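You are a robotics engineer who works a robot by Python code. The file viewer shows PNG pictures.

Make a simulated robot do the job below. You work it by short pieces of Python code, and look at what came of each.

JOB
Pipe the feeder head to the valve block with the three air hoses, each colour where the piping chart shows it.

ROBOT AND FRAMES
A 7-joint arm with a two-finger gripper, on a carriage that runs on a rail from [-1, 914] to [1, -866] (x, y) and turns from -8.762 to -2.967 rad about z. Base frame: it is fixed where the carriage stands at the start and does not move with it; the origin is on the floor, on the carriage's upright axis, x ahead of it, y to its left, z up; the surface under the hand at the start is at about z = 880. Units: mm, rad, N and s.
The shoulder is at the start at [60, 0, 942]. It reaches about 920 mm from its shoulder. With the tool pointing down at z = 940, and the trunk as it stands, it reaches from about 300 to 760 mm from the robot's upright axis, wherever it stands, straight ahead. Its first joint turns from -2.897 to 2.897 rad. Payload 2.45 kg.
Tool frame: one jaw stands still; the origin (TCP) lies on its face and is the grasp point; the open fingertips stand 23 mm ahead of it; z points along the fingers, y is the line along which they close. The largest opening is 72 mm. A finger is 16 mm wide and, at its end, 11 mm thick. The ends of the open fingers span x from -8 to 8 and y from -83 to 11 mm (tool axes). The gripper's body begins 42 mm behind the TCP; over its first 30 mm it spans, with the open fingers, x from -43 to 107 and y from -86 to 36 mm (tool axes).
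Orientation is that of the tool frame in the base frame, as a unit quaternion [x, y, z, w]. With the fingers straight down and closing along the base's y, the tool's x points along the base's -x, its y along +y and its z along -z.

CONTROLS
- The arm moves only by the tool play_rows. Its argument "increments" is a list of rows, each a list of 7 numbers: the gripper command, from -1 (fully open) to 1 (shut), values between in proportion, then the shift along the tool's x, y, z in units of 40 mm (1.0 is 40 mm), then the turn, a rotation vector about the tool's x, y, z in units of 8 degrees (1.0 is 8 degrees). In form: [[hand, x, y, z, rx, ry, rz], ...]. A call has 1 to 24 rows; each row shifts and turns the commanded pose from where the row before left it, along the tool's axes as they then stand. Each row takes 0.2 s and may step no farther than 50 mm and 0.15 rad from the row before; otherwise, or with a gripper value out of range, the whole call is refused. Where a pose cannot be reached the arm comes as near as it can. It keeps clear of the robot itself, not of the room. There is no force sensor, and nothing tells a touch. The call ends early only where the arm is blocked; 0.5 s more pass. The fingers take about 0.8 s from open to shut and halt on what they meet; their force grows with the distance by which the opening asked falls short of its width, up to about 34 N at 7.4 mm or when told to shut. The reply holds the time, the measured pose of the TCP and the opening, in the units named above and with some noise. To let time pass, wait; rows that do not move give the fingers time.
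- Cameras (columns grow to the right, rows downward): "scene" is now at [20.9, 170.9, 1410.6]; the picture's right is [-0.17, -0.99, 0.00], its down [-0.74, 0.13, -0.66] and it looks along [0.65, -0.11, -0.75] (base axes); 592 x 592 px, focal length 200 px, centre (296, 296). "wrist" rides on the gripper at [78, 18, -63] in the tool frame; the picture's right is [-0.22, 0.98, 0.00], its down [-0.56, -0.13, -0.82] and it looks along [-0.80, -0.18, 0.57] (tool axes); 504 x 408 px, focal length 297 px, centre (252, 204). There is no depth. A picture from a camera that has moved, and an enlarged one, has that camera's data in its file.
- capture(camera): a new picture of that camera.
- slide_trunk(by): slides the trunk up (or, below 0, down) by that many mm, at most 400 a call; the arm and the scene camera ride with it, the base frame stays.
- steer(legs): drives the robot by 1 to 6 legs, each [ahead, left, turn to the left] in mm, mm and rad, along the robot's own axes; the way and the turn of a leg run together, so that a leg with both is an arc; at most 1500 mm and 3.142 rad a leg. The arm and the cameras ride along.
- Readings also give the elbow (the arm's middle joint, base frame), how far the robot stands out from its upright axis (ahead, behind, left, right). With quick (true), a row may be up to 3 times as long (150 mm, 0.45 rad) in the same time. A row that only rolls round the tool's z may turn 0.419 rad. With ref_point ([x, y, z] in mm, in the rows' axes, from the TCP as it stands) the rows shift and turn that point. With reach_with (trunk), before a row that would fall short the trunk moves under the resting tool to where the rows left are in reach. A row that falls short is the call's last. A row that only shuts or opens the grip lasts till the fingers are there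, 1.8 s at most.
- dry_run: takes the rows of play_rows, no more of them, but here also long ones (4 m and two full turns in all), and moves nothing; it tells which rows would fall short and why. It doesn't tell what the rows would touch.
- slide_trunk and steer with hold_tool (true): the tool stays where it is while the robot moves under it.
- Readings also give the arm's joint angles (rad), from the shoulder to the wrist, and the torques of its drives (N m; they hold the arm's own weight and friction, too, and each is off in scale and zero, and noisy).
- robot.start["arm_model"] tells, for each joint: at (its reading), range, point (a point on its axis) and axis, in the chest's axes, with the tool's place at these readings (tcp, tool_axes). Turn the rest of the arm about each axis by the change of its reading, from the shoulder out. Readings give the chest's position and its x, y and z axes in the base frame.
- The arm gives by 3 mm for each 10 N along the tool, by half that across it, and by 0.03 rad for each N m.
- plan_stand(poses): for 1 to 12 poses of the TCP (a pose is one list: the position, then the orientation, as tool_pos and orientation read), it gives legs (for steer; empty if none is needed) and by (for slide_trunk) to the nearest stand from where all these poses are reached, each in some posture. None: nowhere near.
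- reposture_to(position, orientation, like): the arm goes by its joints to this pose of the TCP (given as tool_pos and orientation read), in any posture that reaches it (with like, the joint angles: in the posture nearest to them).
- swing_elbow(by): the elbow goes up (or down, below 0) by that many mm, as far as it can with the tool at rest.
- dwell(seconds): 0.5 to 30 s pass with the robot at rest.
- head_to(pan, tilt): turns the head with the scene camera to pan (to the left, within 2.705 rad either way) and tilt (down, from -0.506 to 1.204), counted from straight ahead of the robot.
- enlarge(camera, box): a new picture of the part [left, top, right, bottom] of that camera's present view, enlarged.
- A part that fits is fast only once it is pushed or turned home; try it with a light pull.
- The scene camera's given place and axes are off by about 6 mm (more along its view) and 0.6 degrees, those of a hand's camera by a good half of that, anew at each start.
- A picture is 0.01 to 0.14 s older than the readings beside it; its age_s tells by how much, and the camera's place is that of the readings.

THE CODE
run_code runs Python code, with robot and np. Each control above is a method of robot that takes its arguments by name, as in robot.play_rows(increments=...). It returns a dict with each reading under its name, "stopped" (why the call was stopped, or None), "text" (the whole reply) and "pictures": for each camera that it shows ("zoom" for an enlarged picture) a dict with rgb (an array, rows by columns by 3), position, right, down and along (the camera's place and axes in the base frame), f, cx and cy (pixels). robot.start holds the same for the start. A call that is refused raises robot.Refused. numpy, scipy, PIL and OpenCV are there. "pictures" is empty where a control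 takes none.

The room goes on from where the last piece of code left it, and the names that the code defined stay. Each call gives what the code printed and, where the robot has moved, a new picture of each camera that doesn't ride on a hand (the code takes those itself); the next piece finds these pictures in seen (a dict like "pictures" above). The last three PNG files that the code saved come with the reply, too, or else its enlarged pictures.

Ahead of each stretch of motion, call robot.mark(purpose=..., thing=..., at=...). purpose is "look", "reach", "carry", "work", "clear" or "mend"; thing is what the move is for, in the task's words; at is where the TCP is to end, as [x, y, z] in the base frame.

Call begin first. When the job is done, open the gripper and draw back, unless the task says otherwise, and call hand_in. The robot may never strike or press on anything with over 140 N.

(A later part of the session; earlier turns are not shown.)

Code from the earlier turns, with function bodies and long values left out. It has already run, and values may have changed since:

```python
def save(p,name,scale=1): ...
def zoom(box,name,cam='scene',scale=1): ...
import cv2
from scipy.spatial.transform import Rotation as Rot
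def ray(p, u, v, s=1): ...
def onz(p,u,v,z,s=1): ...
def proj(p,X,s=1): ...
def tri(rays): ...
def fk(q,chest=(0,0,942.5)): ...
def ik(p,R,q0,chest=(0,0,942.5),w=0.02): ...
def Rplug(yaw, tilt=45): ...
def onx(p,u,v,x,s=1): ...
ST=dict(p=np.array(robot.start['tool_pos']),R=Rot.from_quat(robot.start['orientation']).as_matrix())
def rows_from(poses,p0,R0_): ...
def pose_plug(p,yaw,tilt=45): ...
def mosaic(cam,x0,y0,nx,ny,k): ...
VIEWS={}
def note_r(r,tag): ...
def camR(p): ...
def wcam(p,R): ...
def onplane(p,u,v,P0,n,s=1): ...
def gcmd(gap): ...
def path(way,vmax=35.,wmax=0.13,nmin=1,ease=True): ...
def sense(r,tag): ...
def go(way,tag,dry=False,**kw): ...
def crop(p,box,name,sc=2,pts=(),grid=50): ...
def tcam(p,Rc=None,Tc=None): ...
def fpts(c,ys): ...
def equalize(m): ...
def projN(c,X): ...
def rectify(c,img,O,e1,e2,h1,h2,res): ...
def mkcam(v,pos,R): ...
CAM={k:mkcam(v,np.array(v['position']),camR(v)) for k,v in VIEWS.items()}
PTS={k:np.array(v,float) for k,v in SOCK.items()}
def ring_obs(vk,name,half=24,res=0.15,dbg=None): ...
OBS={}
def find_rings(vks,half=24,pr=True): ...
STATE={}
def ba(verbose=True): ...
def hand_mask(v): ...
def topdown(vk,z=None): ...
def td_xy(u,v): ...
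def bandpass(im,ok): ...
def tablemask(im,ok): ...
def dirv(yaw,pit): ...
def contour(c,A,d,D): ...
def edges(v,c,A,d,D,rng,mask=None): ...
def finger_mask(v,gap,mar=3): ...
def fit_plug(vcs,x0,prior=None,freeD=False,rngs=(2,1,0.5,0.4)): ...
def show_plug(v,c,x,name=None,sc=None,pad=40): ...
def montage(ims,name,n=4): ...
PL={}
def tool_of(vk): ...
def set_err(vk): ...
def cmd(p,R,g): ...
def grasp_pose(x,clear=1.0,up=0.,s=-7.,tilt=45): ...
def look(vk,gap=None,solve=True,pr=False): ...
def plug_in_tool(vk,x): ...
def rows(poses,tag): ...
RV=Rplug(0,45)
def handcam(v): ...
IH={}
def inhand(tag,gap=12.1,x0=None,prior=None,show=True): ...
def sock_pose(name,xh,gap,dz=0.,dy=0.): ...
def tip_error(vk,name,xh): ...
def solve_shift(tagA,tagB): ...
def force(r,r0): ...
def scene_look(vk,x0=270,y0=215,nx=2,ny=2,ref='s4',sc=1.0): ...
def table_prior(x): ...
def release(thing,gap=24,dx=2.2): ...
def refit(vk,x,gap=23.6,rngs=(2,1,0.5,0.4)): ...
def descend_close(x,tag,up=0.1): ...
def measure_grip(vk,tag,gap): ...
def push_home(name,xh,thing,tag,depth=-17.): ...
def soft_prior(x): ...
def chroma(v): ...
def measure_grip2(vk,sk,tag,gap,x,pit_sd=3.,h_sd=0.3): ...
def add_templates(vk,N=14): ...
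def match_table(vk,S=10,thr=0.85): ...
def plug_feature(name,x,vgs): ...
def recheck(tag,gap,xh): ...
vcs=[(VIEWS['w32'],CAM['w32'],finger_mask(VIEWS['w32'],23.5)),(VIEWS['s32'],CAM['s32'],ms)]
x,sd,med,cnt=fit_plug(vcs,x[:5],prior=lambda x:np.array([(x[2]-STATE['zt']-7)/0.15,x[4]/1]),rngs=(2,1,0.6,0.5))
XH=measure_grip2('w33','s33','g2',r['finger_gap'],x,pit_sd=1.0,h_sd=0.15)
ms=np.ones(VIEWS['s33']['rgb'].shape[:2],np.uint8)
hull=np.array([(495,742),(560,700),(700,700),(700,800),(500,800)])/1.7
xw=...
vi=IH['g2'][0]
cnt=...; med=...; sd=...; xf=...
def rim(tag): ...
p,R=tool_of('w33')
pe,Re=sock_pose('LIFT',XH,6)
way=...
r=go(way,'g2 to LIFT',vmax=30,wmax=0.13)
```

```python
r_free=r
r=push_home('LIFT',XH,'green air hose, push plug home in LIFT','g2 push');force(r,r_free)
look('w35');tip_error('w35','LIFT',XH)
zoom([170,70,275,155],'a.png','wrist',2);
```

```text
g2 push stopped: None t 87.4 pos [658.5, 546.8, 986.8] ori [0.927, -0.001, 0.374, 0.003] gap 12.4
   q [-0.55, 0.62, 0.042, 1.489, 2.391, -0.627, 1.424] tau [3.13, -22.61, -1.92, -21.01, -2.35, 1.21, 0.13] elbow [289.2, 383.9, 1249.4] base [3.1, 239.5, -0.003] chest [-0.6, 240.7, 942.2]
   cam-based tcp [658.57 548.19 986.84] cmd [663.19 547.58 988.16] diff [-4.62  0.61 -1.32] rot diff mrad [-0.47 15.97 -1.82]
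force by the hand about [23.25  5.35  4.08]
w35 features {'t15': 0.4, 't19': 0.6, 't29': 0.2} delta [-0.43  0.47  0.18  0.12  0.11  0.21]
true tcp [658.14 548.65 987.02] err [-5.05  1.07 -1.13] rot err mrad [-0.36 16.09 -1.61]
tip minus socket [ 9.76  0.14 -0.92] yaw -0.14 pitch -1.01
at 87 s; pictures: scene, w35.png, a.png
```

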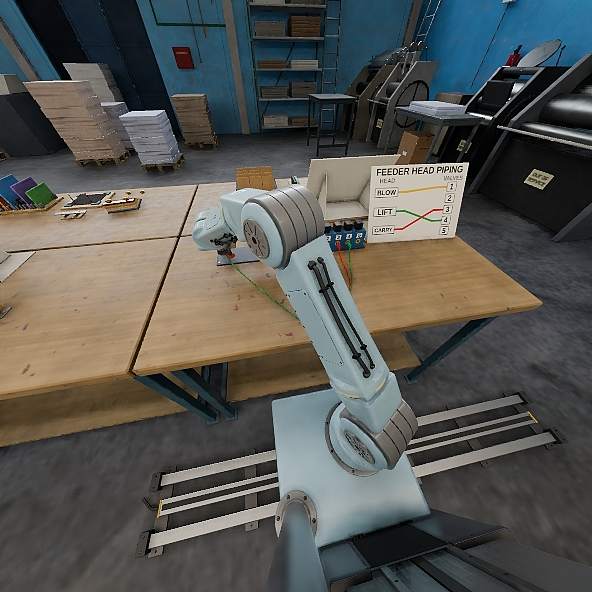

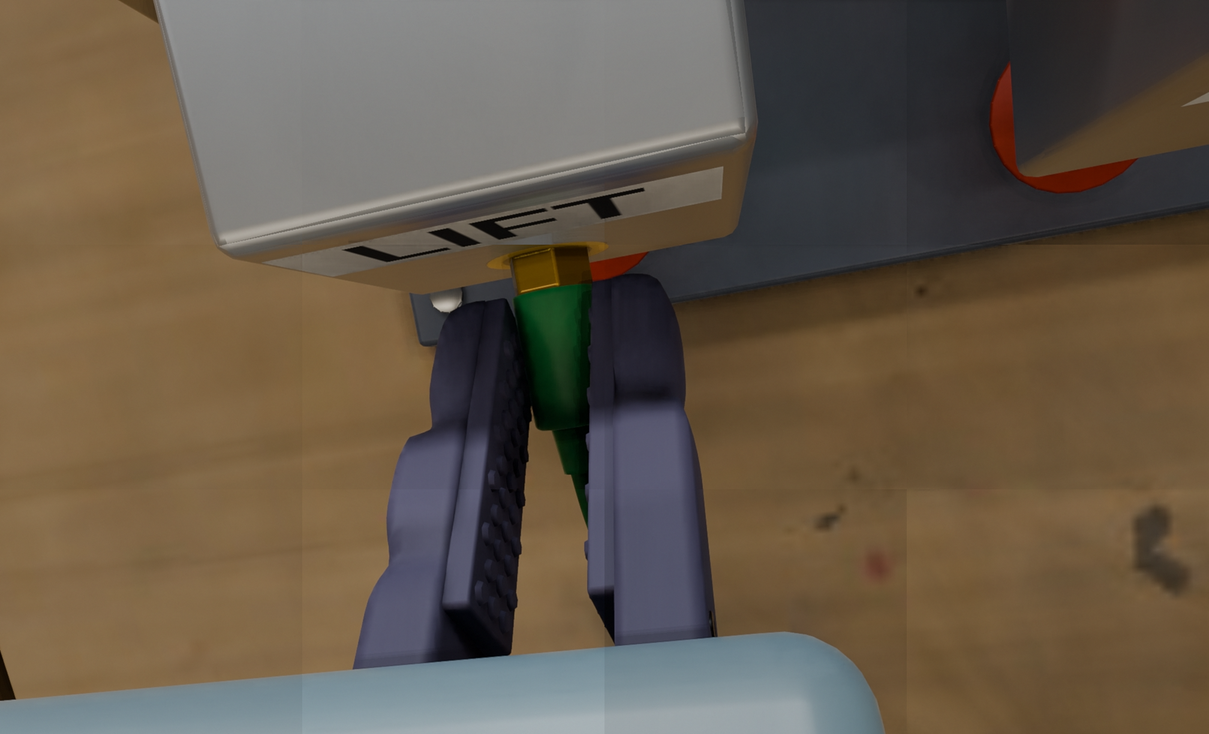

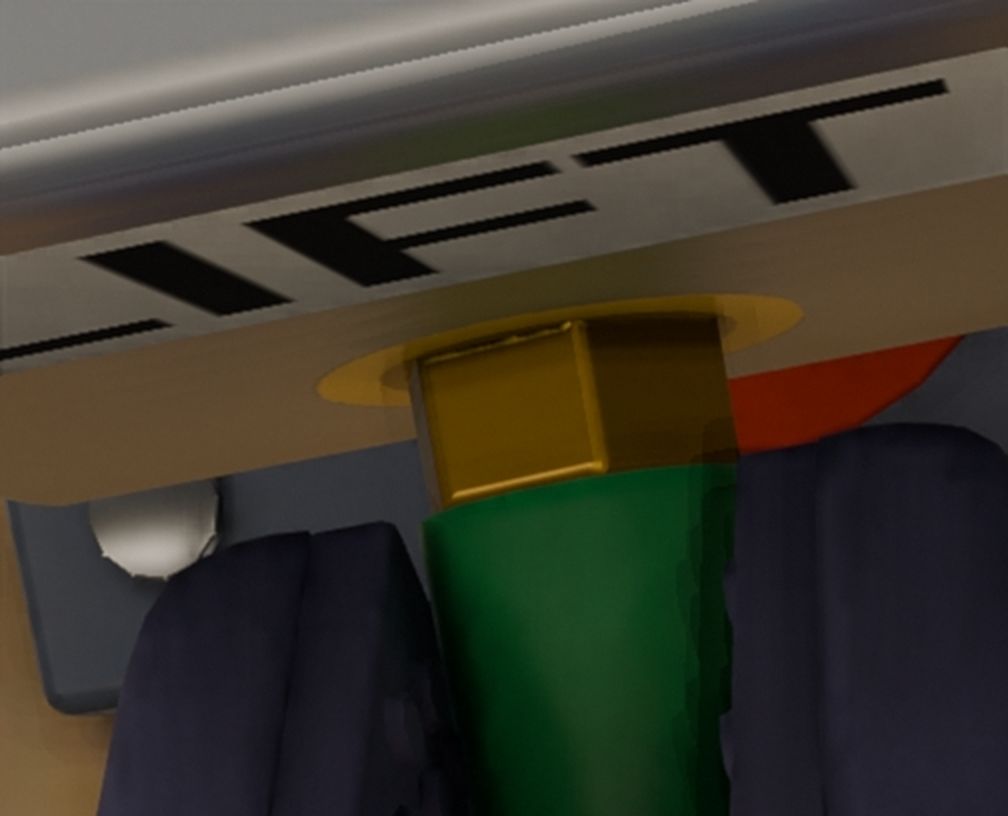

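```python
robot.mark(purpose='work',thing='green air hose, light pull on the plug in LIFT',at=[658,548,987])
r=go([(ST['p']+[-8.8,0,0],ST['R'],1)],'g2 pull',vmax=5);force(r,r_free)
look('w36');tip_error('w36','LIFT',XH)
zoom([170,70,275,155],'a.png','wrist',2);
```

```text
g2 pull stopped: None t 88.2 pos [658.2, 546.8, 986.3] ori [0.924, -0.002, 0.382, 0.002] gap 12.4
   q [-0.567, 0.613, 0.019, 1.506, 2.358, -0.602, 1.456] tau [-1.91, -22.26, 0.94, -10.4, -0.01, 0.15, 0.08] elbow [282.9, 385.8, 1254.0] base [3.1, 239.6, -0.003] chest [-0.4, 241.6, 941.9]
   cam-based tcp [657.6  548.71 986.21] cmd [654.39 547.58 988.16] diff [ 3.22  1.13 -1.95] rot diff mrad [ 2.65 -0.15 -3.2 ]
force by the hand about [-6.39 -0.96  1.19]
w36 features {'t15': 0.4, 't19': 0.7, 't29': 0.3} delta [-0.21  0.02  0.5  -0.11  0.11  0.28]
true tcp [657.39 548.73 986.71] err [ 3.    1.15 -1.45] rot err mrad [ 2.54 -0.04 -2.92]
tip minus socket [ 9.28  0.24 -0.65] yaw -0.22 pitch -0.08
at 88 s; pictures: scene, w36.png, a.png
```

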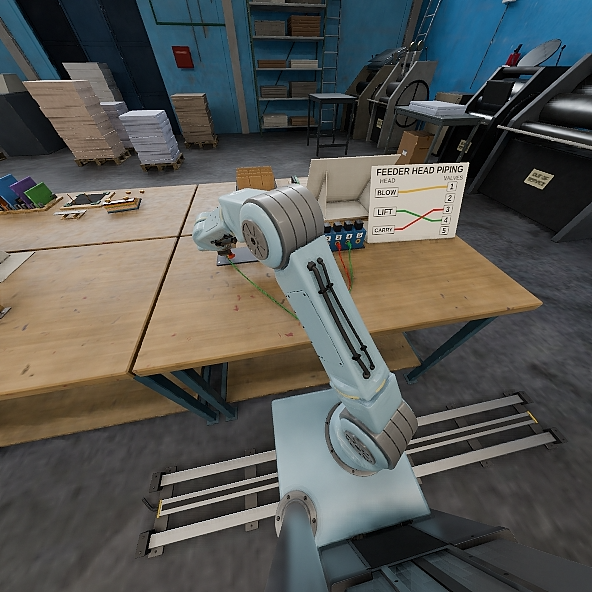

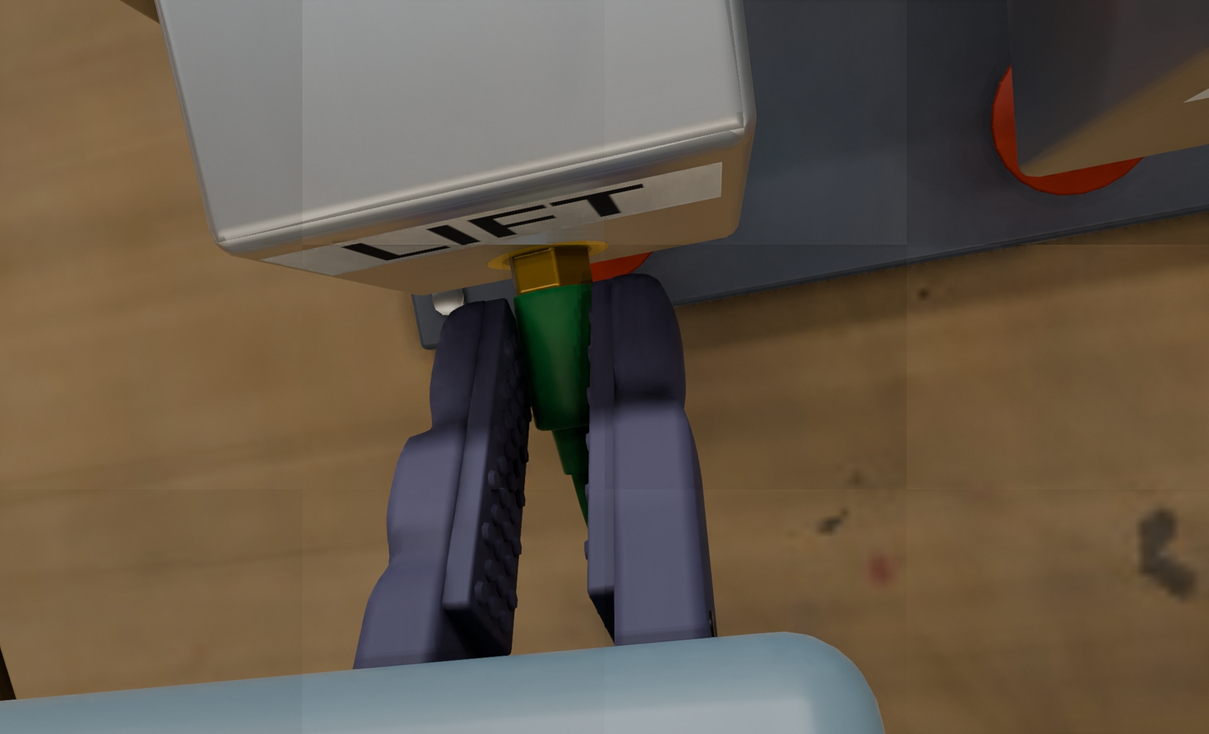

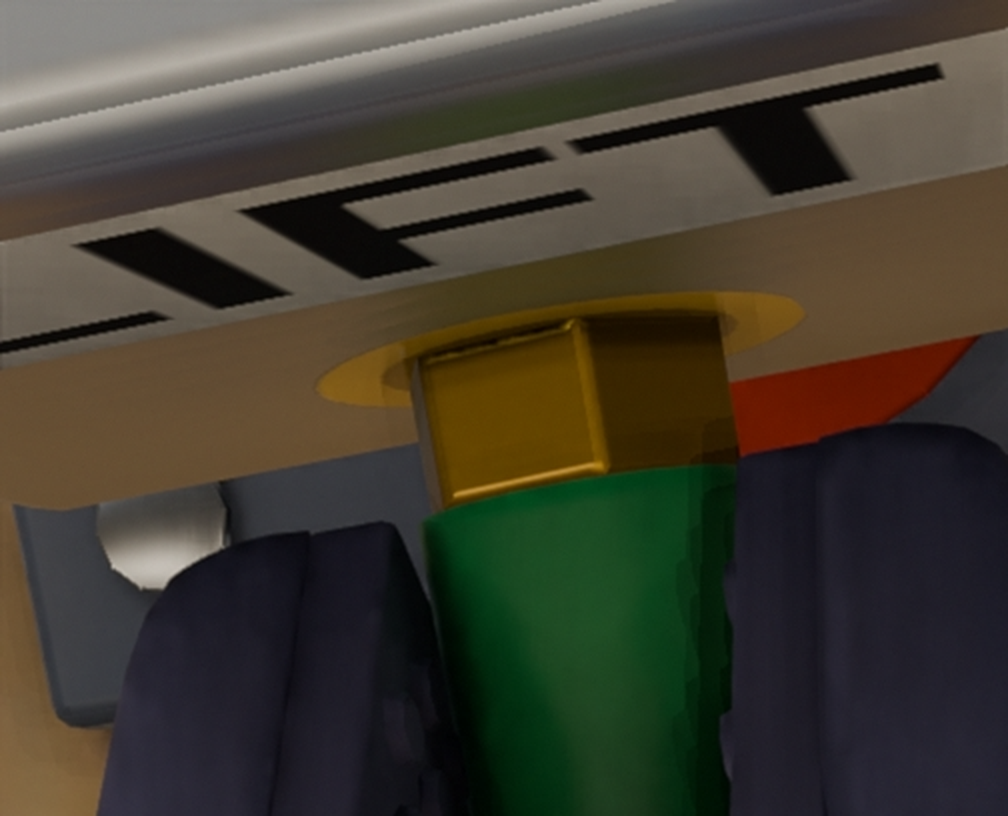

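```python
release('green air hose, plug in LIFT',dx=2.2)
way=[(ST['p']+[-18,0,26],ST['R'],gcmd(30)),((590,470,1100),Rplug(0,48),-1),((545,290,1185),Rplug(0,55),-1)]
d=go(way,'',dry=True,vmax=40);print(d)
assert 'every row' in d[1]
robot.mark(purpose='clear',thing='the piped feeder head and valve block',at=[545,290,1185])
r=go(way,'back',vmax=40)
F=mosaic('scene',195,185,3,2,6);save(F,'f1.png',1.0)
Wf=mosaic('wrist',0,0,4,3,4);save(Wf,'f2.png',0.8)
```

```text
release None 23.6 [654.1, 546.3, 999.2]
(10, 'every row is in reach')
back stopped: None t 92.0 pos [546.6, 291.7, 1183.1] ori [0.888, 0.0, 0.46, 0.0] gap 72.2
   q [-0.154, -0.04, -0.009, 1.916, 2.871, -0.389, 0.532] tau [-0.7, -9.66, 0.68, -13.45, 0.01, 0.75, 0.11] elbow [81.3, 241.6, 1349.8] base [3.1, 239.5, -0.003] chest [-0.7, 241.6, 941.9]
   cam-based tcp [ 547.32  292.39 1182.64] cmd [ 545.  290. 1185.] diff [ 2.32  2.39 -2.36] rot diff mrad [-0.41  3.66  4.41]
at 92 s; pictures: scene, f1.png, f2.png
```

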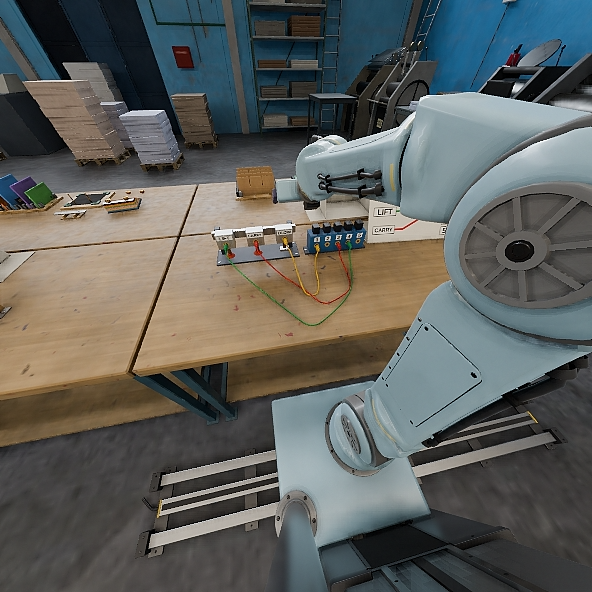

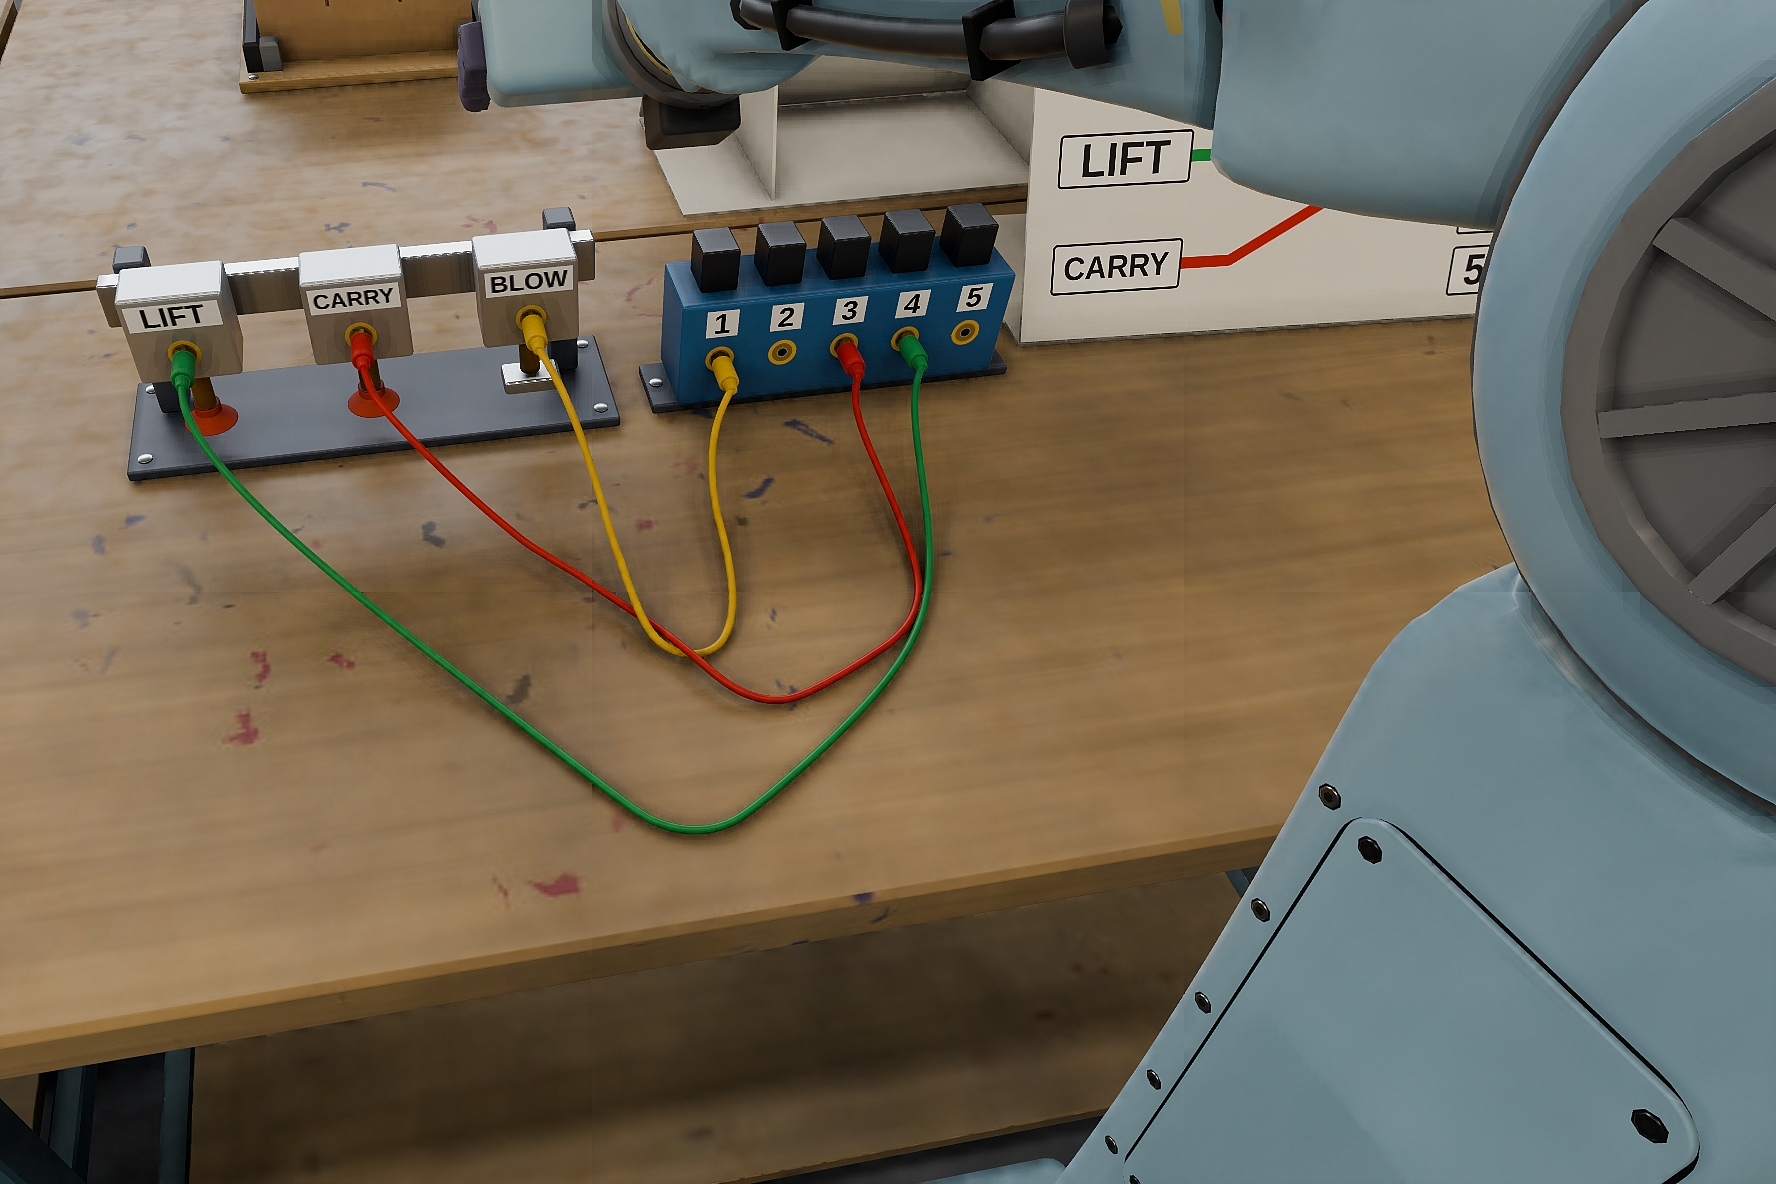

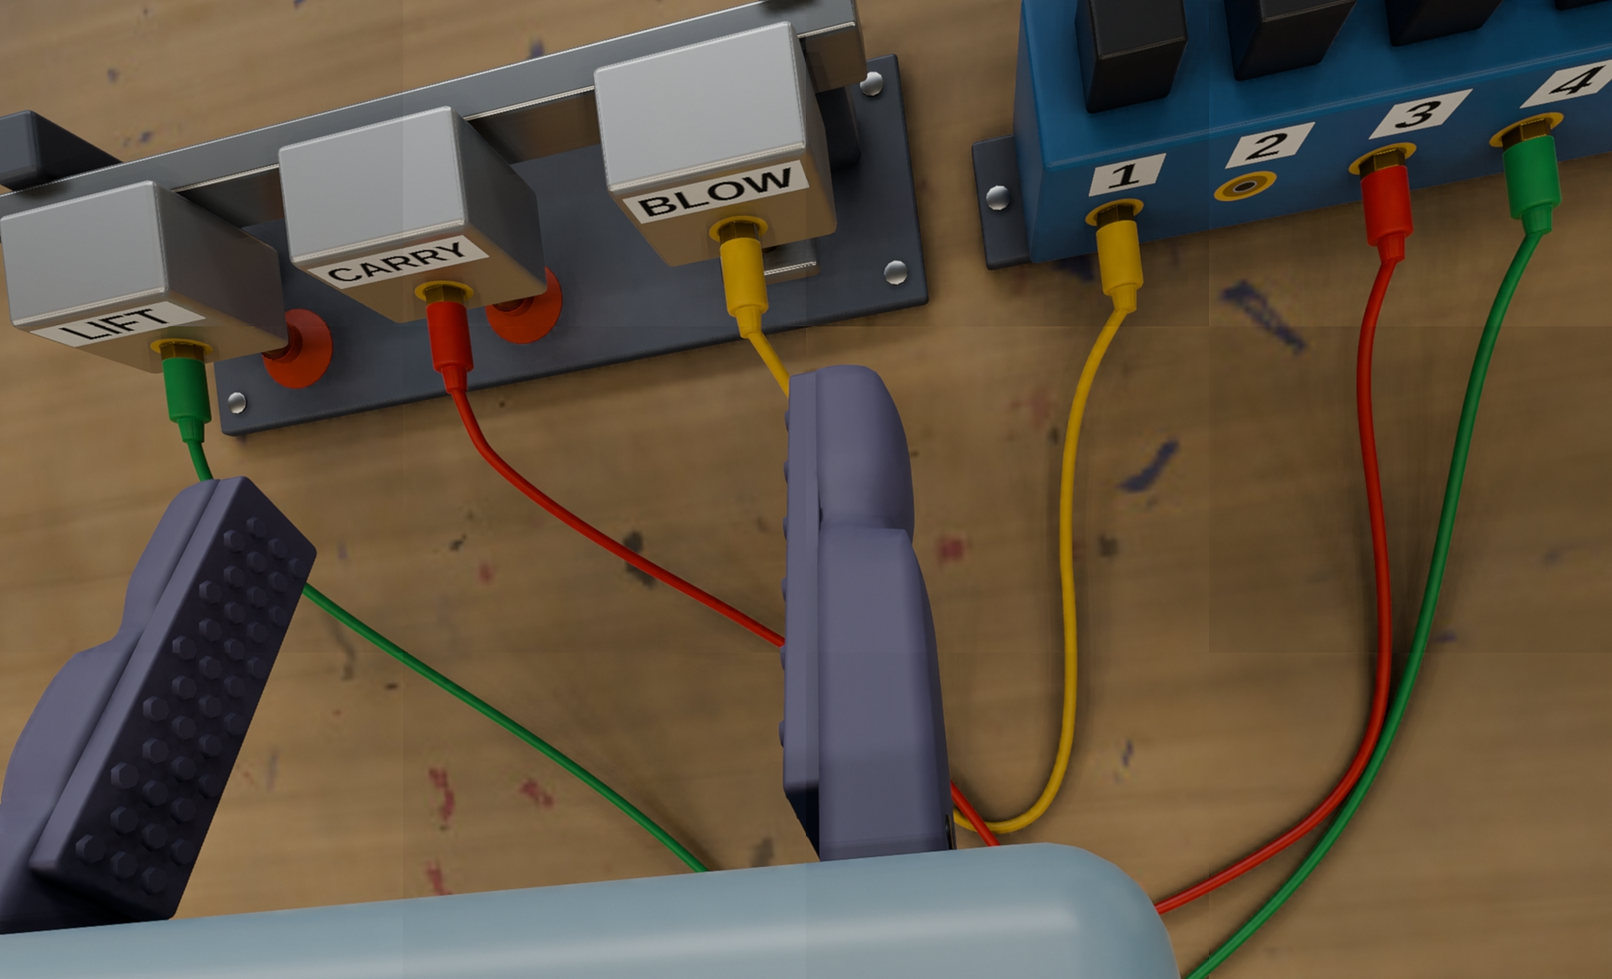

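Request:
hand_in()

```text
Handed in.
```

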